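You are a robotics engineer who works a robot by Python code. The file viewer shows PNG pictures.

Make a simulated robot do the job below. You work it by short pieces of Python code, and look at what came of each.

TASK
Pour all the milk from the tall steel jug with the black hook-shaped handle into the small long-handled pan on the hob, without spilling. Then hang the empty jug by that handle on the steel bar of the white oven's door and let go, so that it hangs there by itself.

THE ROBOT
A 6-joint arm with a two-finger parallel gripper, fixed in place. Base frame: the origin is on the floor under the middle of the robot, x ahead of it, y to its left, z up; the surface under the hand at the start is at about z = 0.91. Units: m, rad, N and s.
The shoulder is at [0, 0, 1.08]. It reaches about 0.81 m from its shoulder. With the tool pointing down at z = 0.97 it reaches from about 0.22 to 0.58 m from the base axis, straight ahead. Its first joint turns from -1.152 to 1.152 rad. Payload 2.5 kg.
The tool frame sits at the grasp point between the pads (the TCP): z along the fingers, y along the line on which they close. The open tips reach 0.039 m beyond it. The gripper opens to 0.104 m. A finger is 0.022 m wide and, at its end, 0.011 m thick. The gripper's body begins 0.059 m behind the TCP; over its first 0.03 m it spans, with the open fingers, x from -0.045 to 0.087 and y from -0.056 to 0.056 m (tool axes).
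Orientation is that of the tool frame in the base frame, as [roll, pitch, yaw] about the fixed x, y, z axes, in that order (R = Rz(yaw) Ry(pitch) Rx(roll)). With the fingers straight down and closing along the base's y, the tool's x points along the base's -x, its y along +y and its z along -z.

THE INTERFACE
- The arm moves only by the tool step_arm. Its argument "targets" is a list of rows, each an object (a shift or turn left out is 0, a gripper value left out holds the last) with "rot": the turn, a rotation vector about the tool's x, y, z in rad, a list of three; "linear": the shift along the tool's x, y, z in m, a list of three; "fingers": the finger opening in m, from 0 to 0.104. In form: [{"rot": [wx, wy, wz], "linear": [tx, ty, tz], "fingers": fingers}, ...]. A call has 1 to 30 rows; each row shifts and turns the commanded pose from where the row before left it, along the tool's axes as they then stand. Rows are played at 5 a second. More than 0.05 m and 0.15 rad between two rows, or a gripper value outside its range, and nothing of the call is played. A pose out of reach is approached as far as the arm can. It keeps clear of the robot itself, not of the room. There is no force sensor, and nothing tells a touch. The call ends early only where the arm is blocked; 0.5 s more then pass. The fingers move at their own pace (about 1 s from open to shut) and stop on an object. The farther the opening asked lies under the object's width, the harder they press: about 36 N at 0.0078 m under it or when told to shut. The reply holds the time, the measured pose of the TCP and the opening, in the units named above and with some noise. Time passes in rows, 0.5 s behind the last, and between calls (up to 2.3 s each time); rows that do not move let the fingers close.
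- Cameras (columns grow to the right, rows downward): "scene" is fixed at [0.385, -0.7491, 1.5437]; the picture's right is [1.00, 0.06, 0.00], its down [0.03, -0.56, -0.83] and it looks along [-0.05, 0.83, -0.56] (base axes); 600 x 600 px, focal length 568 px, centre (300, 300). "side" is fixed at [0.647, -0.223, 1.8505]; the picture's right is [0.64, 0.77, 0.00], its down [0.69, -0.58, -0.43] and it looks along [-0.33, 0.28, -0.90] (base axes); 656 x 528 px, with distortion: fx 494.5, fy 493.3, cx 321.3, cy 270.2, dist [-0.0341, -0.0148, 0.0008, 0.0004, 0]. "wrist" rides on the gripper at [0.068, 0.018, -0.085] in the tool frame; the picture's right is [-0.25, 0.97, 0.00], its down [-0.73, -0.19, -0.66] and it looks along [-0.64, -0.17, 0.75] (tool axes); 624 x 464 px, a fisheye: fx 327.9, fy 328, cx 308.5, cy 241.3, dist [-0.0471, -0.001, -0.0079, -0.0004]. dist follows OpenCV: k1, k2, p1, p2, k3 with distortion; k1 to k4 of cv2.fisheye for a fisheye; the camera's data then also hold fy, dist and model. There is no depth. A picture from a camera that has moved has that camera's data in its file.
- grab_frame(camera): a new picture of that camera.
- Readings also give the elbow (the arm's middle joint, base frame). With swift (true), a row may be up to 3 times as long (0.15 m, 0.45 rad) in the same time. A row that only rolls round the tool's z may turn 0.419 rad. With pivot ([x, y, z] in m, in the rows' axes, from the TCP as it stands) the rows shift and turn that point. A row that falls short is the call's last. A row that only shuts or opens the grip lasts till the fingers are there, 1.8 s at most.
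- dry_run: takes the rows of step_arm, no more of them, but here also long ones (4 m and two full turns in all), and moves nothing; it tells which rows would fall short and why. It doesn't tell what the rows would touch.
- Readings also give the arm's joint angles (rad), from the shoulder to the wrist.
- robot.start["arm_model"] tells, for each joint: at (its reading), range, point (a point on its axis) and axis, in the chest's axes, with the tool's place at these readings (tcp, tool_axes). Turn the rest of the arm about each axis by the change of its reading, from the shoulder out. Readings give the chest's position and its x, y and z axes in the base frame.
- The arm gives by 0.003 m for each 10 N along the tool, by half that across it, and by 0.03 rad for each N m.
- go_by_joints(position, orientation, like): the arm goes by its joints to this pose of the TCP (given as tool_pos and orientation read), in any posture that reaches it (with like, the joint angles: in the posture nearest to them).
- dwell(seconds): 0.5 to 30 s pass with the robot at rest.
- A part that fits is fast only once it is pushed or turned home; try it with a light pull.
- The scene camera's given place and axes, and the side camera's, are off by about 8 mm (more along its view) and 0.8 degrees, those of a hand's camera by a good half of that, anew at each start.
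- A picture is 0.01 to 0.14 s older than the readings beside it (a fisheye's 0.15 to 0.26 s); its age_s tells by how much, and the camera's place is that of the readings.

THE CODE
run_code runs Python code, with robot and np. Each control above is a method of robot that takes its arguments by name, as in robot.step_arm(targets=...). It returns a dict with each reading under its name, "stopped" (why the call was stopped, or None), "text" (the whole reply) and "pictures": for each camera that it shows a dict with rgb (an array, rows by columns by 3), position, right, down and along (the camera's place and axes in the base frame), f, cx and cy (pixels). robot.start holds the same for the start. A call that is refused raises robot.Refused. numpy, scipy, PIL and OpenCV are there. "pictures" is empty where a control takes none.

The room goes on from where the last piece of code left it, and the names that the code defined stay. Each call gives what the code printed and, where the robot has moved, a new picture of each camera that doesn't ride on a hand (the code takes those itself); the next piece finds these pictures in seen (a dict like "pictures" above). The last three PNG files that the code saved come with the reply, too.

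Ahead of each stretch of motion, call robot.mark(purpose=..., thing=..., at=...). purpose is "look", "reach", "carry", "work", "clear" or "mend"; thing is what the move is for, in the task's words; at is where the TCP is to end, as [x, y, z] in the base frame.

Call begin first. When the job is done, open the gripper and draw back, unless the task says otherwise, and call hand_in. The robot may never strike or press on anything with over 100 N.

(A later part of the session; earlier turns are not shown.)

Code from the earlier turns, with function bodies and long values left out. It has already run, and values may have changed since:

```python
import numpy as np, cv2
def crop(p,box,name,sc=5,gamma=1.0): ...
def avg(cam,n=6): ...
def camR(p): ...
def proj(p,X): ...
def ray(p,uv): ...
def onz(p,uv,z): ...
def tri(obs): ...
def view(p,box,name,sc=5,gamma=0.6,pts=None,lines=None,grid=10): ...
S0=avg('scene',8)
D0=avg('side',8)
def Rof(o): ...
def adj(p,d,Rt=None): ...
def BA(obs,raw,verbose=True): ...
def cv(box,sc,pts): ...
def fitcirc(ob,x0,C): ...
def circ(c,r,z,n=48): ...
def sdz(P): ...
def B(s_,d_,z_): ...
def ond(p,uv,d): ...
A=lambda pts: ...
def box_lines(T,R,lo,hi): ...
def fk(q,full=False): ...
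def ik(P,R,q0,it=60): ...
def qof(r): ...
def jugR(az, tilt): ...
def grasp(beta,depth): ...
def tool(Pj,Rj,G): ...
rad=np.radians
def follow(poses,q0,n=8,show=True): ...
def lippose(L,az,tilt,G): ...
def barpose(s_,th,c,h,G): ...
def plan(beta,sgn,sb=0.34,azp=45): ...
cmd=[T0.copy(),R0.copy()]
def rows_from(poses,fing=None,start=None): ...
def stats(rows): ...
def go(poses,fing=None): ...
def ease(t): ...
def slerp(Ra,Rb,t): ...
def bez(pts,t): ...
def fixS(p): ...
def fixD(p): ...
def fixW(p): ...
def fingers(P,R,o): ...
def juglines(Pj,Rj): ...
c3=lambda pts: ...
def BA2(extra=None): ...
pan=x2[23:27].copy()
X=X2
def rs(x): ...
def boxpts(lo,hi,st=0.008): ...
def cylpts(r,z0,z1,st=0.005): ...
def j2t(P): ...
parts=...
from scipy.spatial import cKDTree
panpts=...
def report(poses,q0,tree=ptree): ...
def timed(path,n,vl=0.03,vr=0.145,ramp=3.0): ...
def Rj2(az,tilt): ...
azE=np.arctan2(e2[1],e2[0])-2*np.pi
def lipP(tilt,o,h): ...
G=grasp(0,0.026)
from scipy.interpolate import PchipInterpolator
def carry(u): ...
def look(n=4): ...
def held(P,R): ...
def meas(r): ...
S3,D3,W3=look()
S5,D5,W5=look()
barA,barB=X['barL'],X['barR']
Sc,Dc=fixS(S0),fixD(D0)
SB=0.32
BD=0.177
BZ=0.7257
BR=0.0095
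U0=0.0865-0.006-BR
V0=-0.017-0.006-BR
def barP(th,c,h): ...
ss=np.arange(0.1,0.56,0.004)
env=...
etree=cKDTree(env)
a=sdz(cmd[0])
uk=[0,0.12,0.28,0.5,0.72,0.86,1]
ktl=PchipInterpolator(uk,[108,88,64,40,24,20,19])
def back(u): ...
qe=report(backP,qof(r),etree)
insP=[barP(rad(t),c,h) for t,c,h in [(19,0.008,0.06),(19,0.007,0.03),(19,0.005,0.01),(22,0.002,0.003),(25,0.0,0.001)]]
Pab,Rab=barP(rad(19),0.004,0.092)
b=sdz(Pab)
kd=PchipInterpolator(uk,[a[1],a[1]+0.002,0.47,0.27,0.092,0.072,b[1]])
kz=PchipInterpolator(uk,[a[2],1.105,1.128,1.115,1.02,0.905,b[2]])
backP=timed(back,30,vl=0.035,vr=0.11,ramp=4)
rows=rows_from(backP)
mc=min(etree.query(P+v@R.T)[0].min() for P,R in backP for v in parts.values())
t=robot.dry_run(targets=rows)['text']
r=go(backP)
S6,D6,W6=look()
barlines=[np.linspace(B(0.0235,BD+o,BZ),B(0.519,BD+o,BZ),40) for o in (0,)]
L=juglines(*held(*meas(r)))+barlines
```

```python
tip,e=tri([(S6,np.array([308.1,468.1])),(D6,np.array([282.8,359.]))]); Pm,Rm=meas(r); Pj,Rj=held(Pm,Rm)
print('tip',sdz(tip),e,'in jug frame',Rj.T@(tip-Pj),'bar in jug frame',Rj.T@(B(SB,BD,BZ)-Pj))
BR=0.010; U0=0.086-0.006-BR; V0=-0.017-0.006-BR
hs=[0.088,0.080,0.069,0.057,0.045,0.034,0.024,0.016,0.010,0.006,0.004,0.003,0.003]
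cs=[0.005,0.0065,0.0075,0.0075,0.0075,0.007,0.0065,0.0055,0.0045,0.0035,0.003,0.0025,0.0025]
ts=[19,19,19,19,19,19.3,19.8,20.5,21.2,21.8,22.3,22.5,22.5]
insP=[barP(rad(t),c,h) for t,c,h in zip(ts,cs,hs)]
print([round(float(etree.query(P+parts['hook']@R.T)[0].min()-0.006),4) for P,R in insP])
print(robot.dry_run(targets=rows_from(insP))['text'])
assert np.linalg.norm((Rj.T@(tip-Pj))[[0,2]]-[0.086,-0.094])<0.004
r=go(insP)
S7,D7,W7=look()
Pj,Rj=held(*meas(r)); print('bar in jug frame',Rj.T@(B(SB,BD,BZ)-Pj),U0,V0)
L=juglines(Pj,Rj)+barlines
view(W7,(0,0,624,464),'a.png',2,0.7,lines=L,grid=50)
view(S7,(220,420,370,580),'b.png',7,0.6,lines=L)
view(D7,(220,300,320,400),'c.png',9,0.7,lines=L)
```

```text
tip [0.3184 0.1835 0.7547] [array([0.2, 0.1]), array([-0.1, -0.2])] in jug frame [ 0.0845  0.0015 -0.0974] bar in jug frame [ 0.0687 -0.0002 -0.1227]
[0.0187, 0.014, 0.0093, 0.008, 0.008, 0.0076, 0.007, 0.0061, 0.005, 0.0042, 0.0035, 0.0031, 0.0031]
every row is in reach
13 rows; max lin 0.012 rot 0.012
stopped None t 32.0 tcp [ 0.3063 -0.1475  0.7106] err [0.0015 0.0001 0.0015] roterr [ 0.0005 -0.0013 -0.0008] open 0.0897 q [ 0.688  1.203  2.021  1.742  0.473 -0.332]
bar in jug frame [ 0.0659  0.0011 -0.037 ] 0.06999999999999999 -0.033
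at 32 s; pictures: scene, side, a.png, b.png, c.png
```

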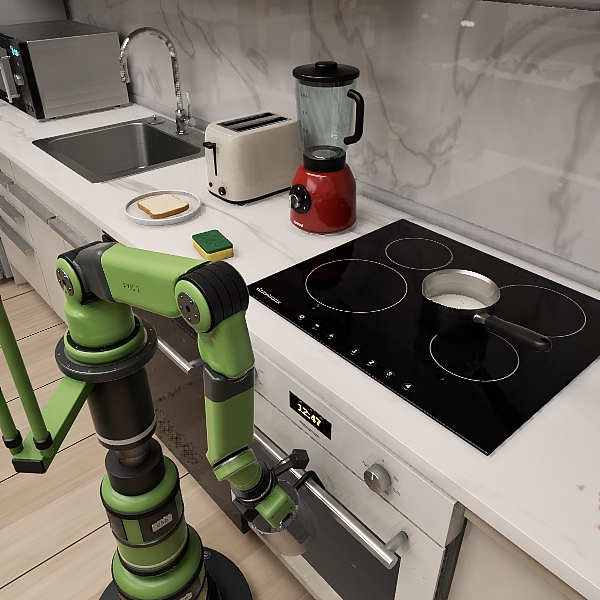

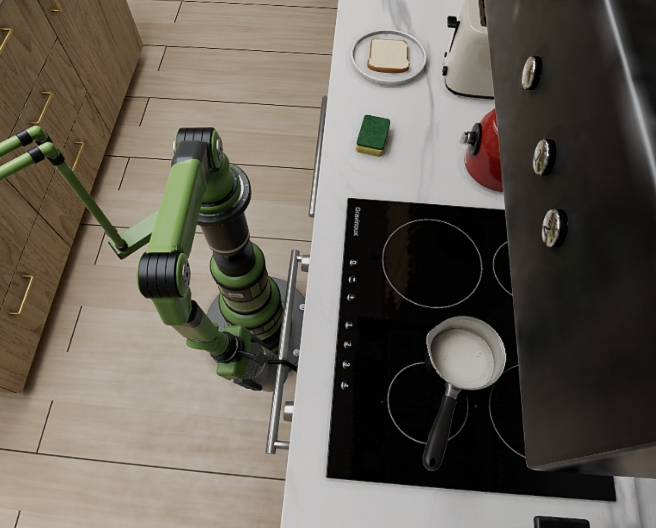

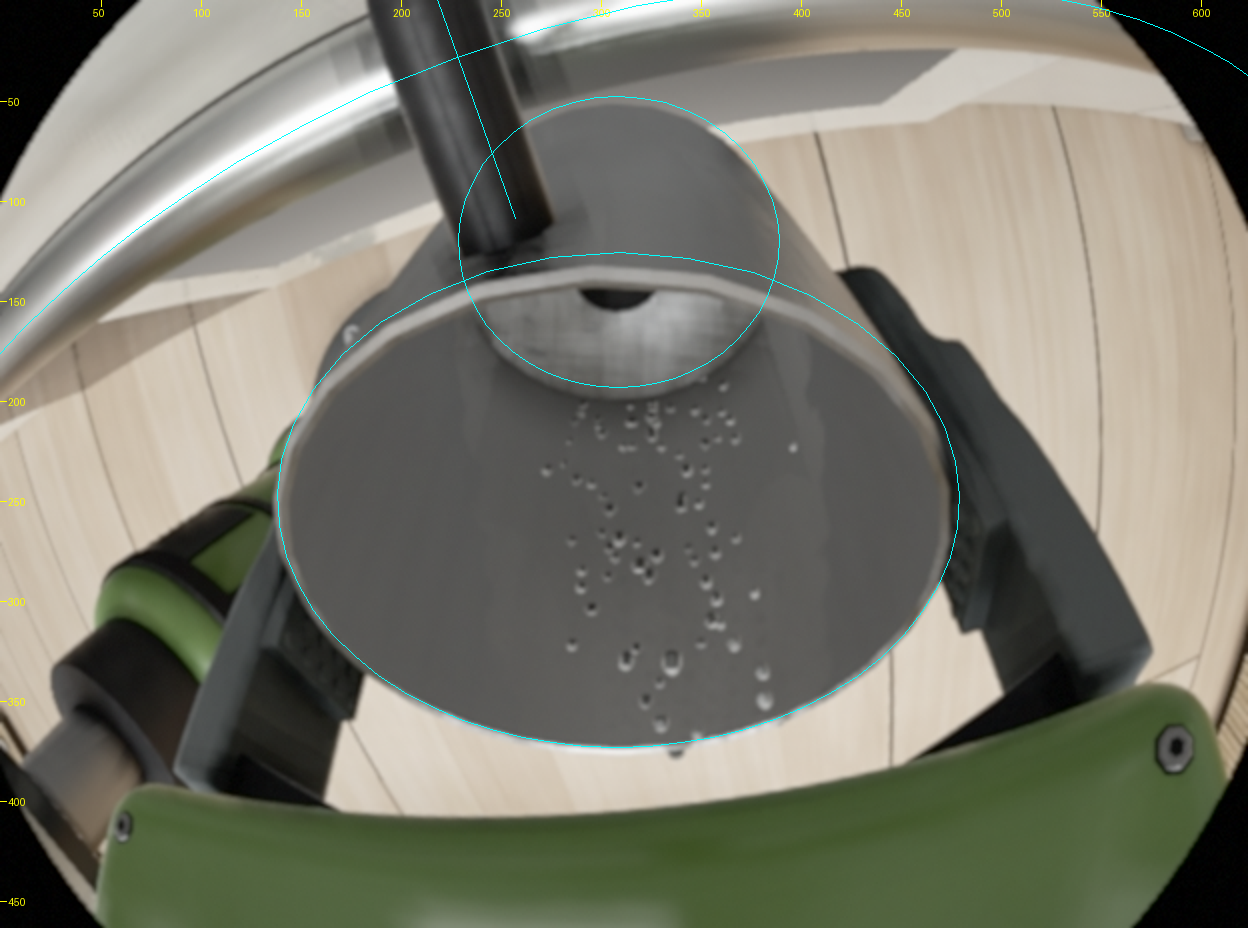

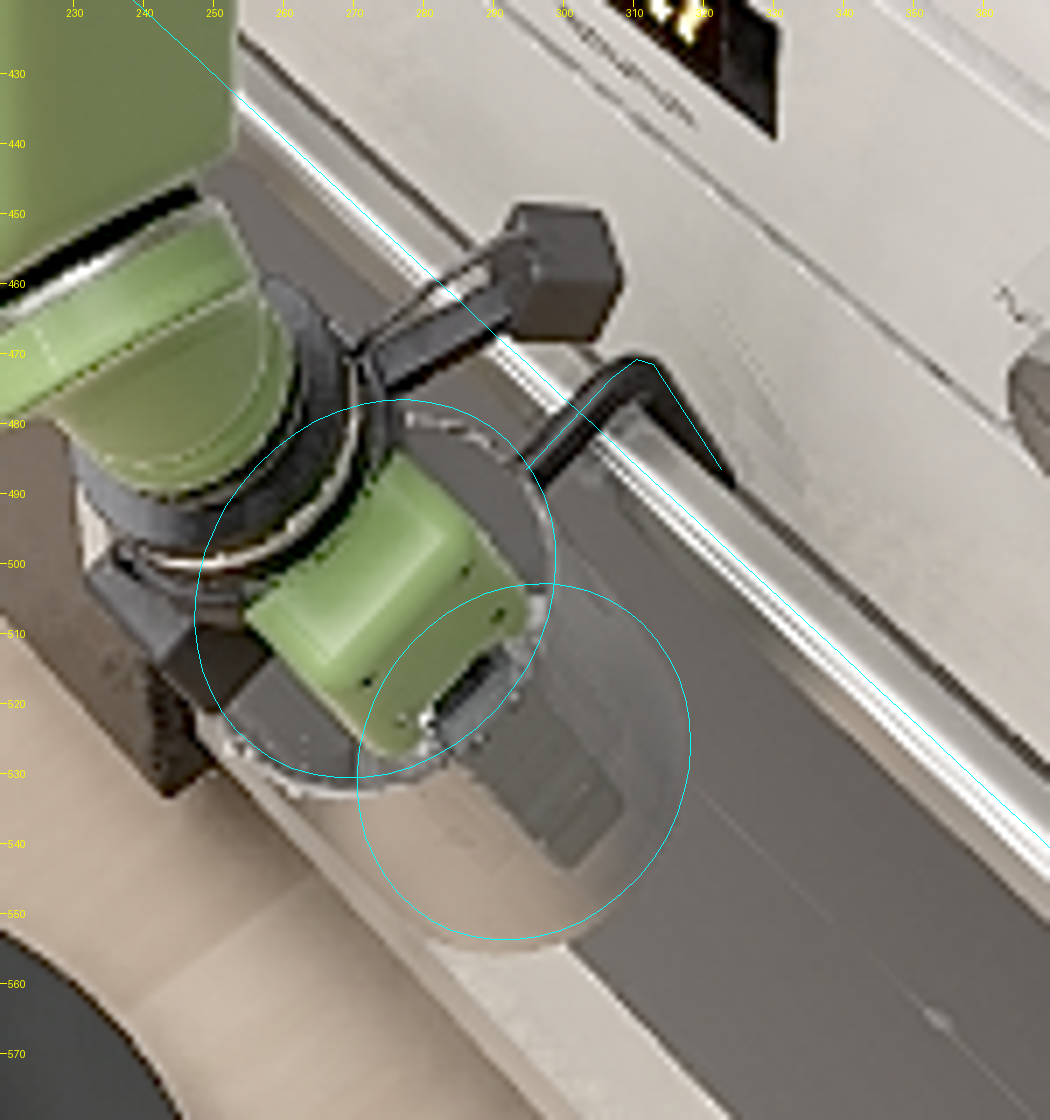

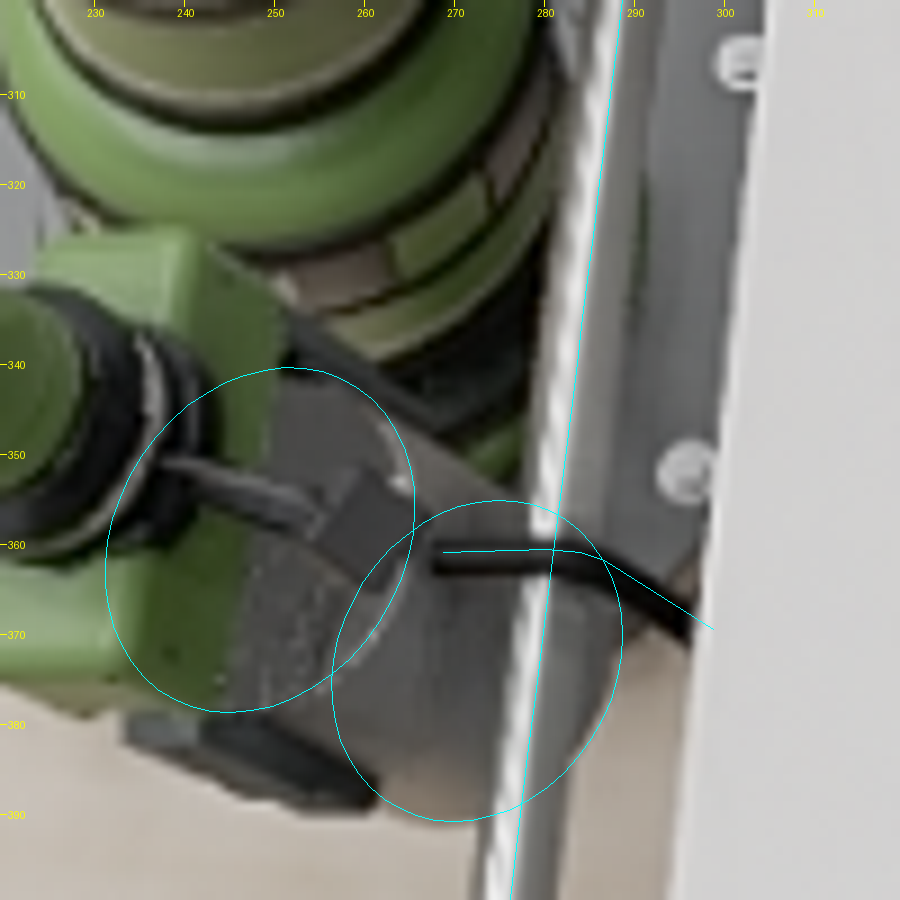

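```python
Pret=cmd[0]-cmd[1][:,2]*0.19
robot.mark(purpose='clear',thing='jug hanging on the oven bar',at=Pret.tolist())
r=go([(cmd[0].copy(),cmd[1].copy())],[0.104])
S8,D8,W8=look()
view(W8,(0,0,624,464),'a.png',2,0.7,grid=50)
view(S8,(220,420,370,580),'b.png',7,0.6)
view(D8,(220,300,320,400),'c.png',9,0.7)
```

```text
1 rows; max lin 0.000 rot 0.000
stopped None t 32.6 tcp [ 0.3063 -0.1476  0.7106] err [ 0.0015 -0.      0.0015] roterr [ 0.0005 -0.0013 -0.0008] open 0.1041 q [ 0.688  1.203  2.021  1.744  0.473 -0.332]
at 33 s; pictures: scene, side, a.png, b.png, c.png
```

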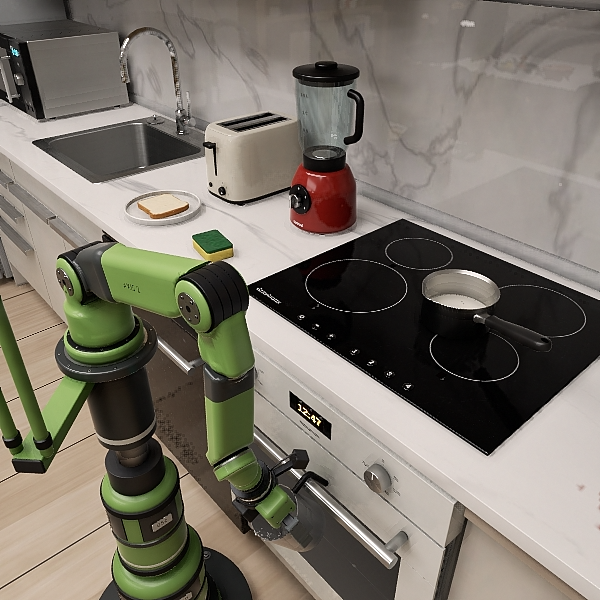

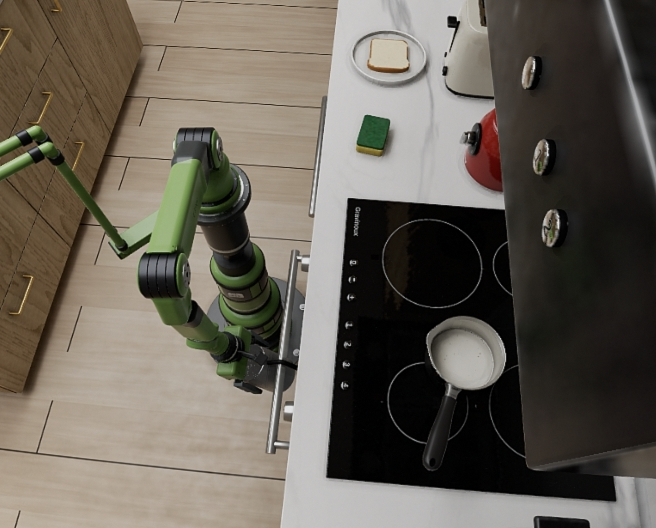

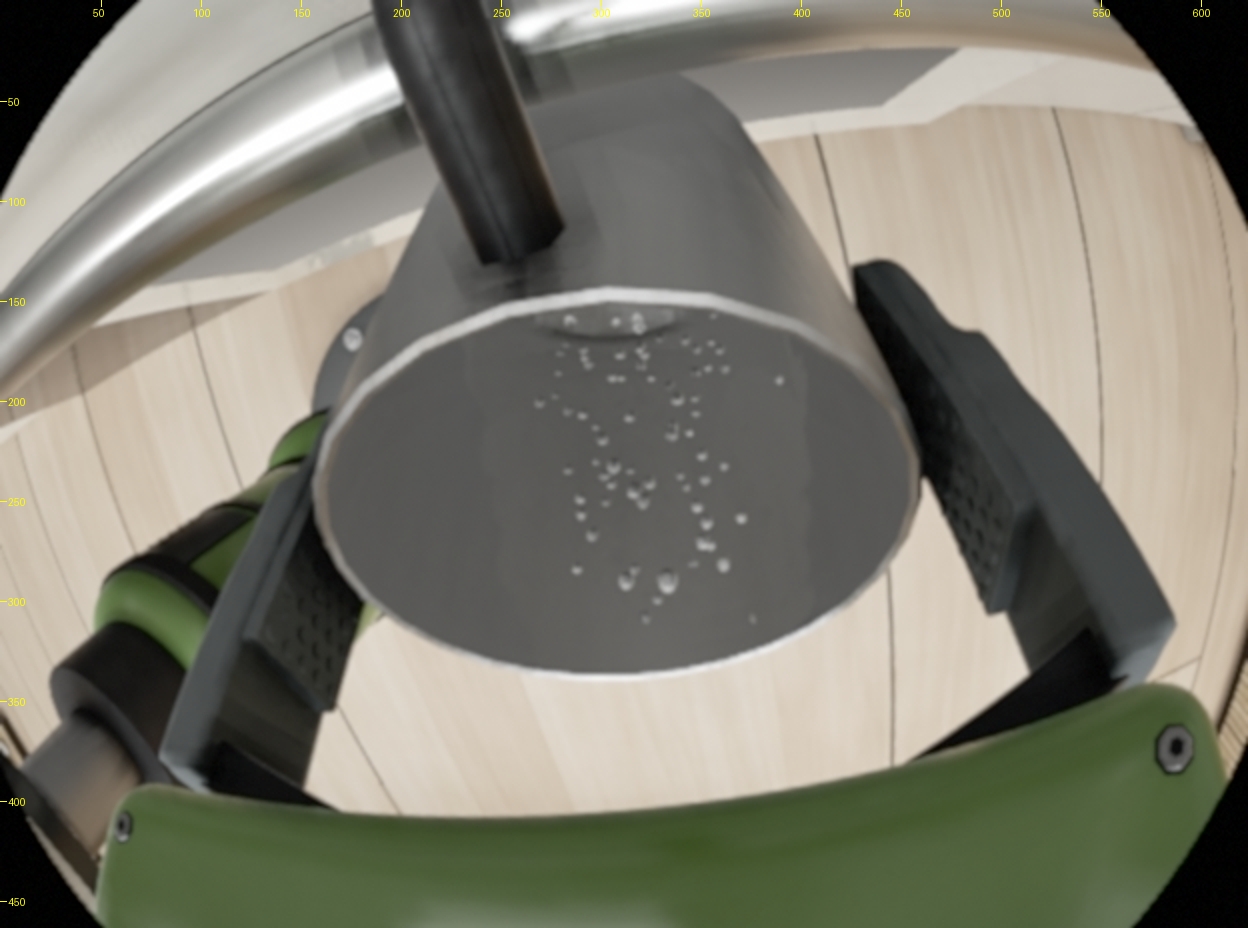

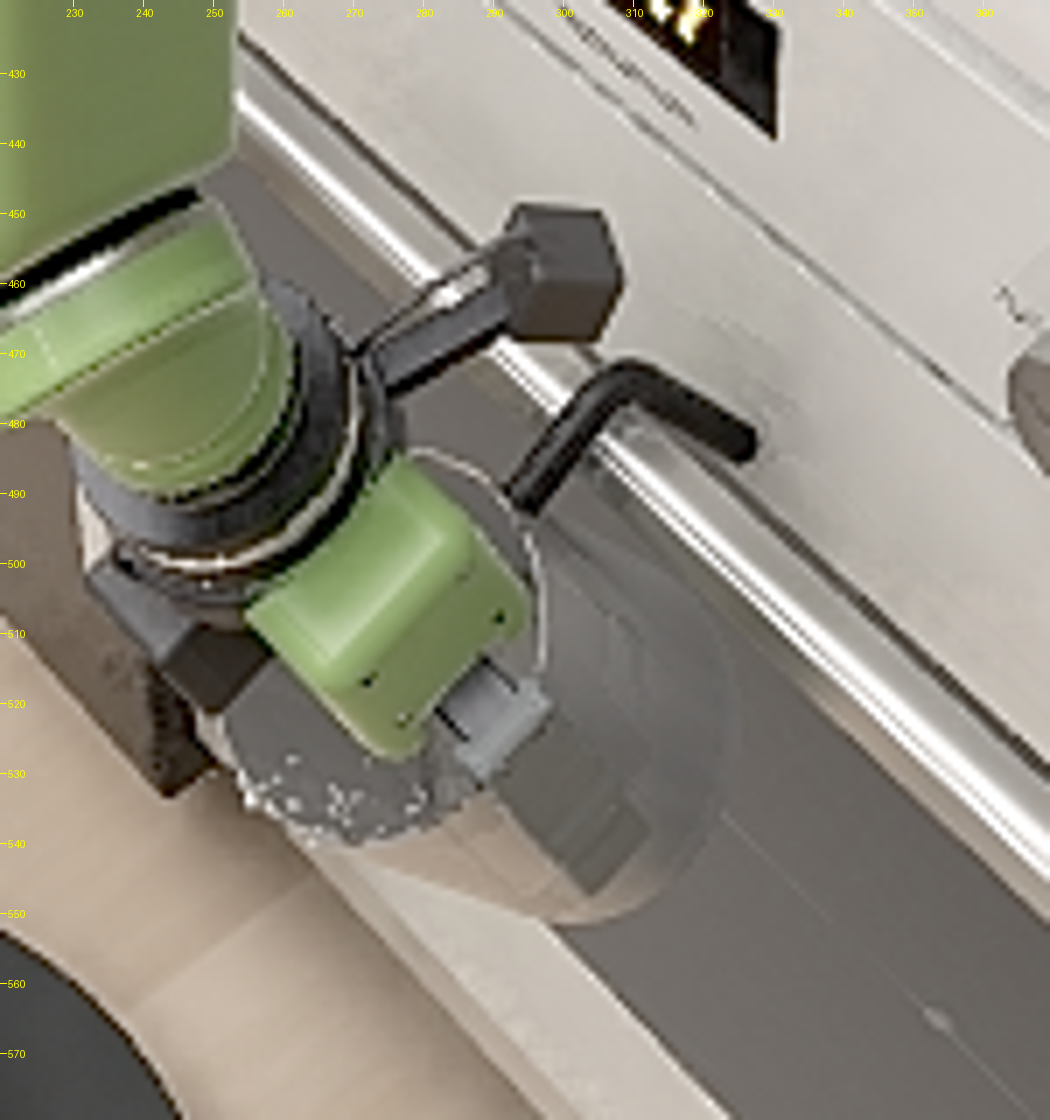

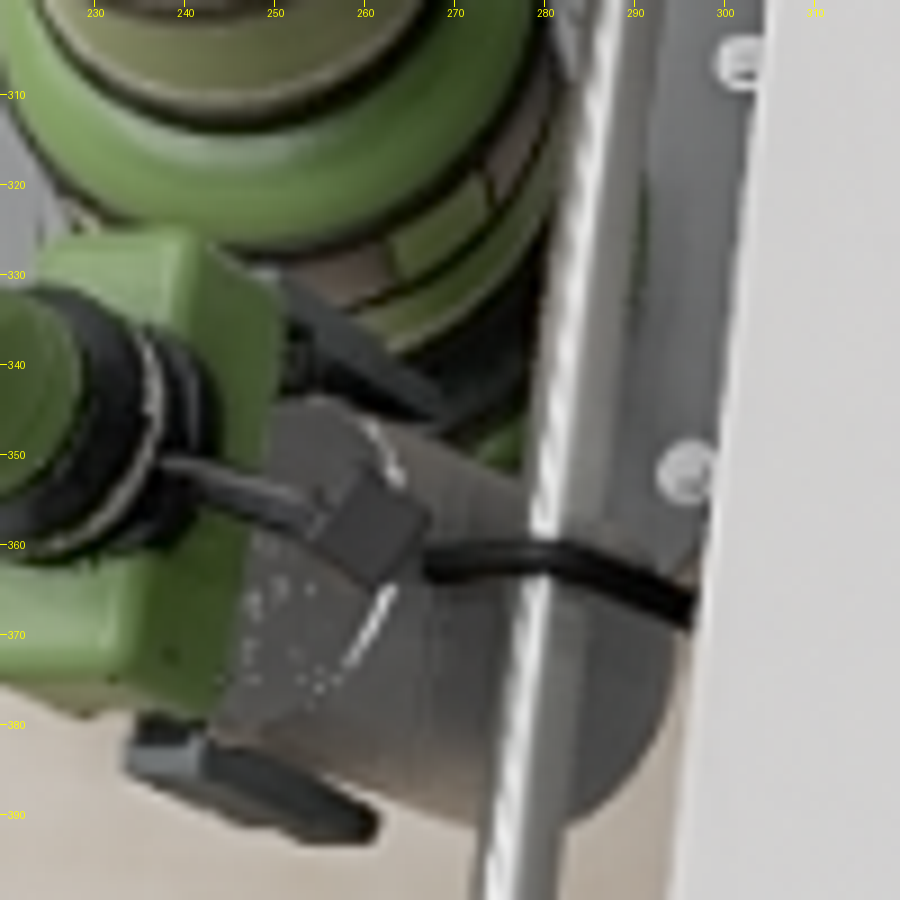

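```python
Pa,Ra=cmd[0].copy(),cmd[1].copy(); n=11
retP=[(Pa+(Pret-Pa)*ease(k/n),Ra) for k in range(1,n+1)]
t=robot.dry_run(targets=rows_from(retP))['text']; print(t); assert 'every row' in t
r=go(retP)
S9,D9,W9=look()
view(W9,(0,0,624,464),'a.png',2,0.7,grid=50)
view(S9,(220,420,370,580),'b.png',7,0.6)
view(D9,(330,190,530,490),'c.png',4,0.7,lines=[circ(pan,pan[3],pan[2])])
```

```text
every row is in reach
11 rows; max lin 0.026 rot 0.000
stopped None t 35.2 tcp [ 0.2543 -0.199   0.8845] err [ 0.0008  0.     -0.0001] roterr [ 0.0005 -0.0013 -0.0008] open 0.1041 q [0.915 0.642 2.21  0.733 0.593 0.463]
at 35 s; pictures: scene, side, a.png, b.png, c.png
```

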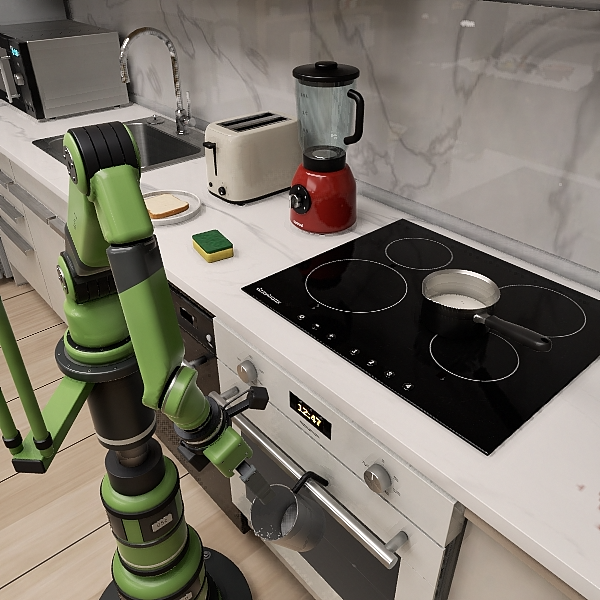

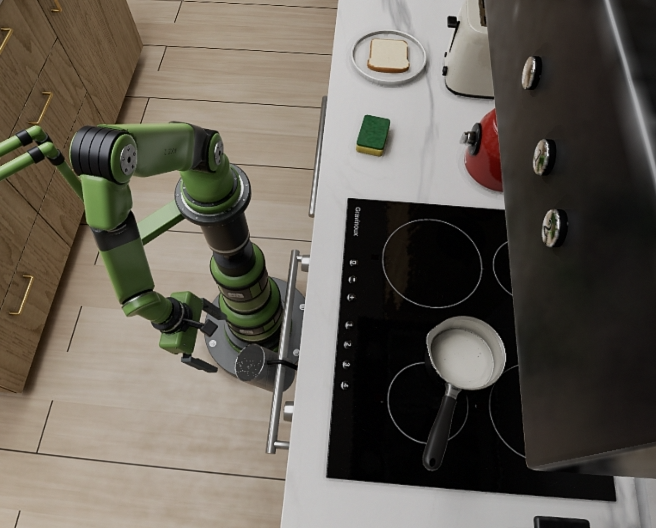

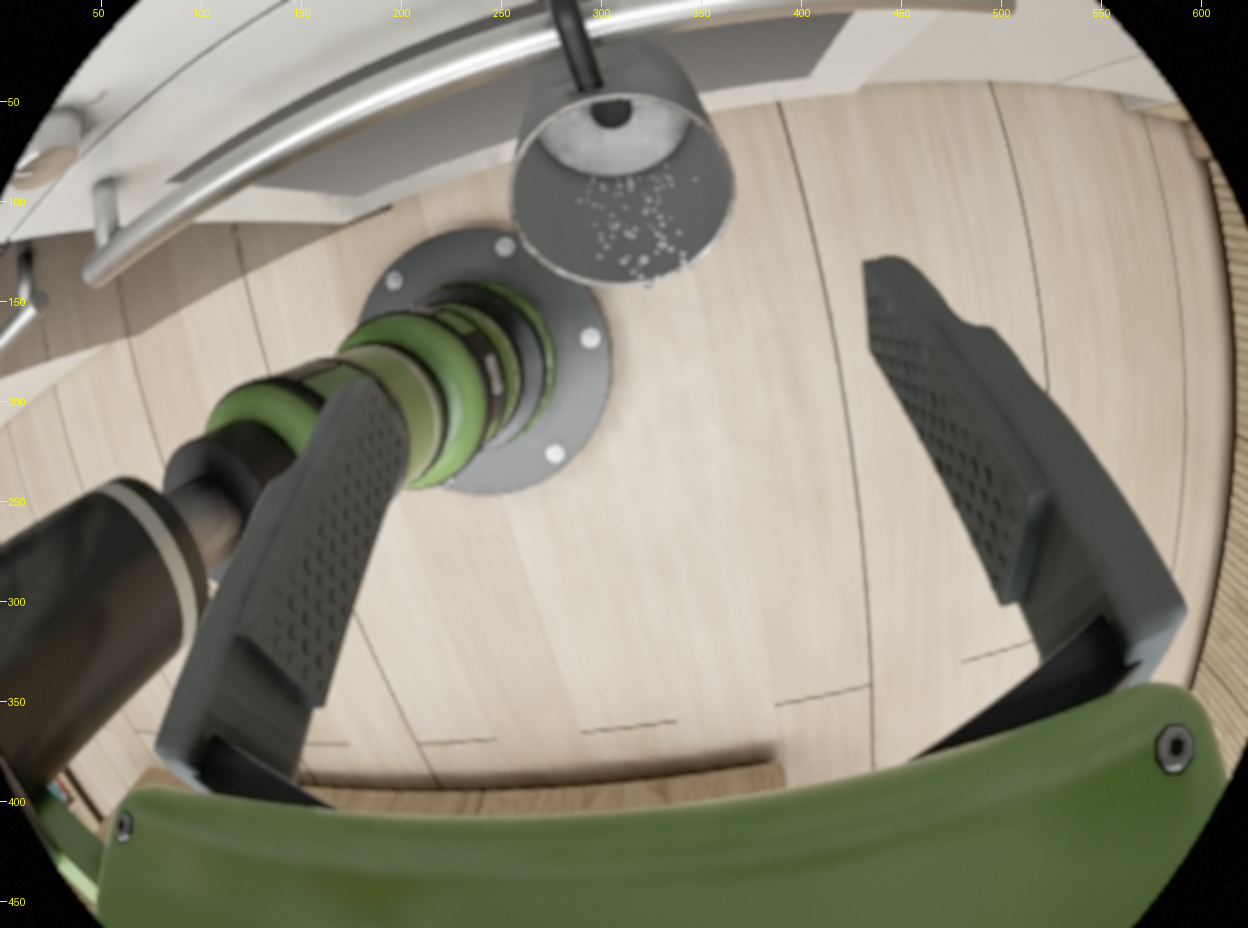

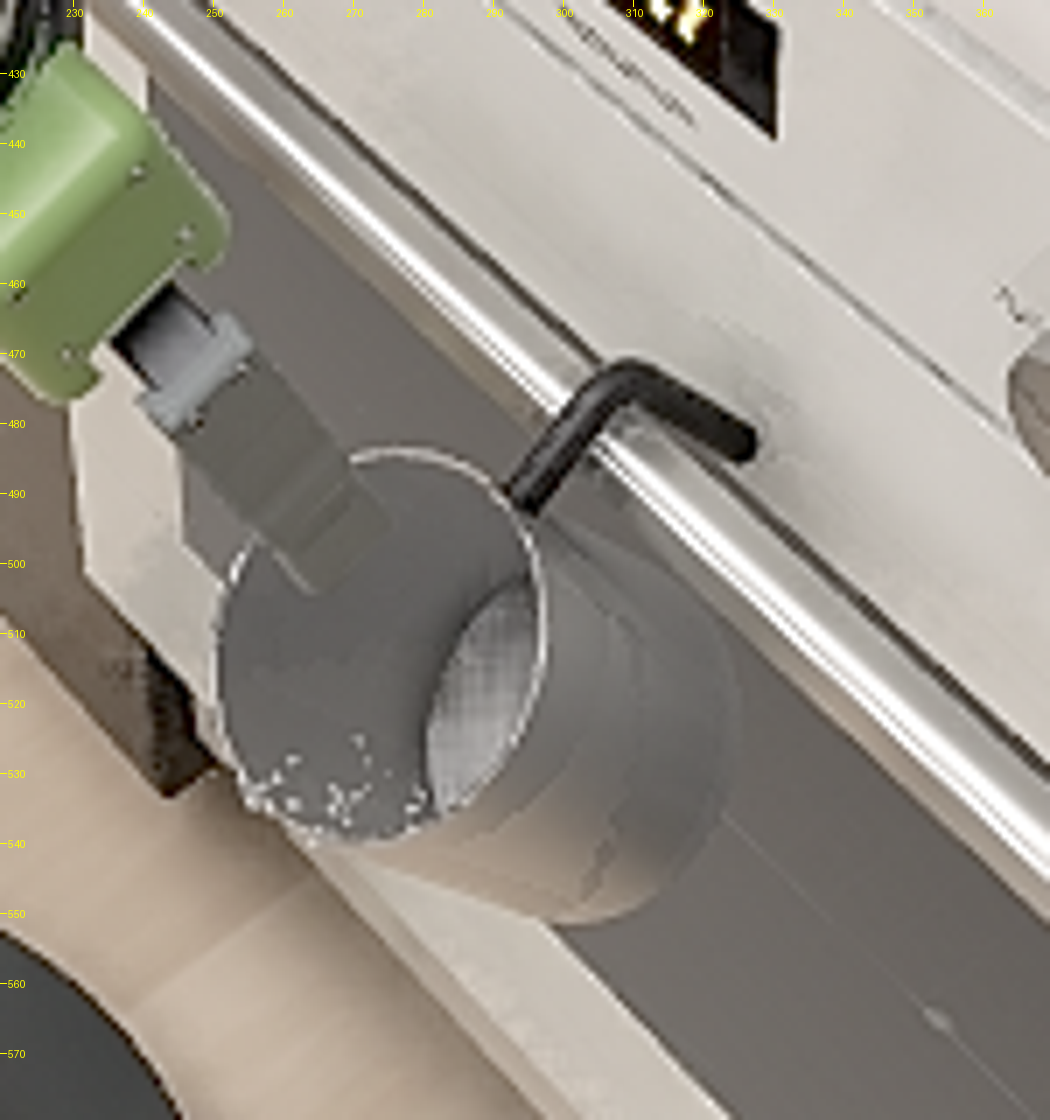

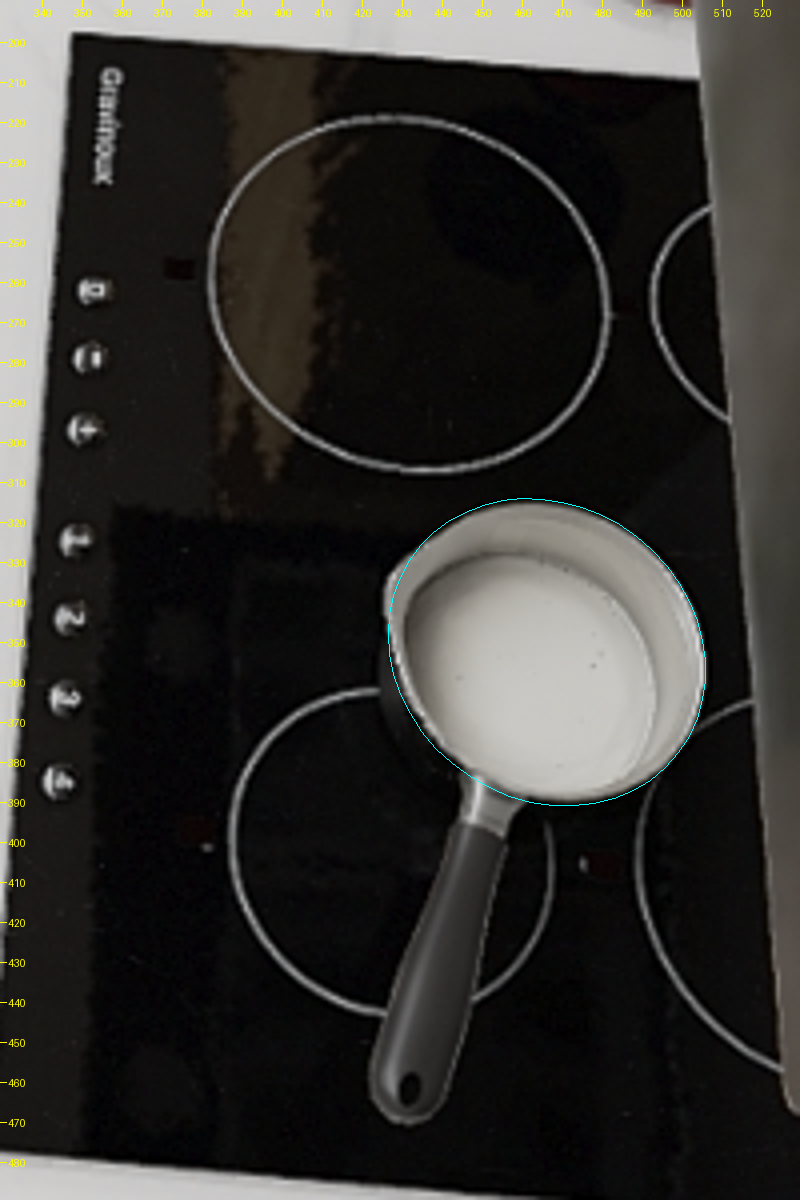

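Request:
hand_in()

```text
Handed in.
```

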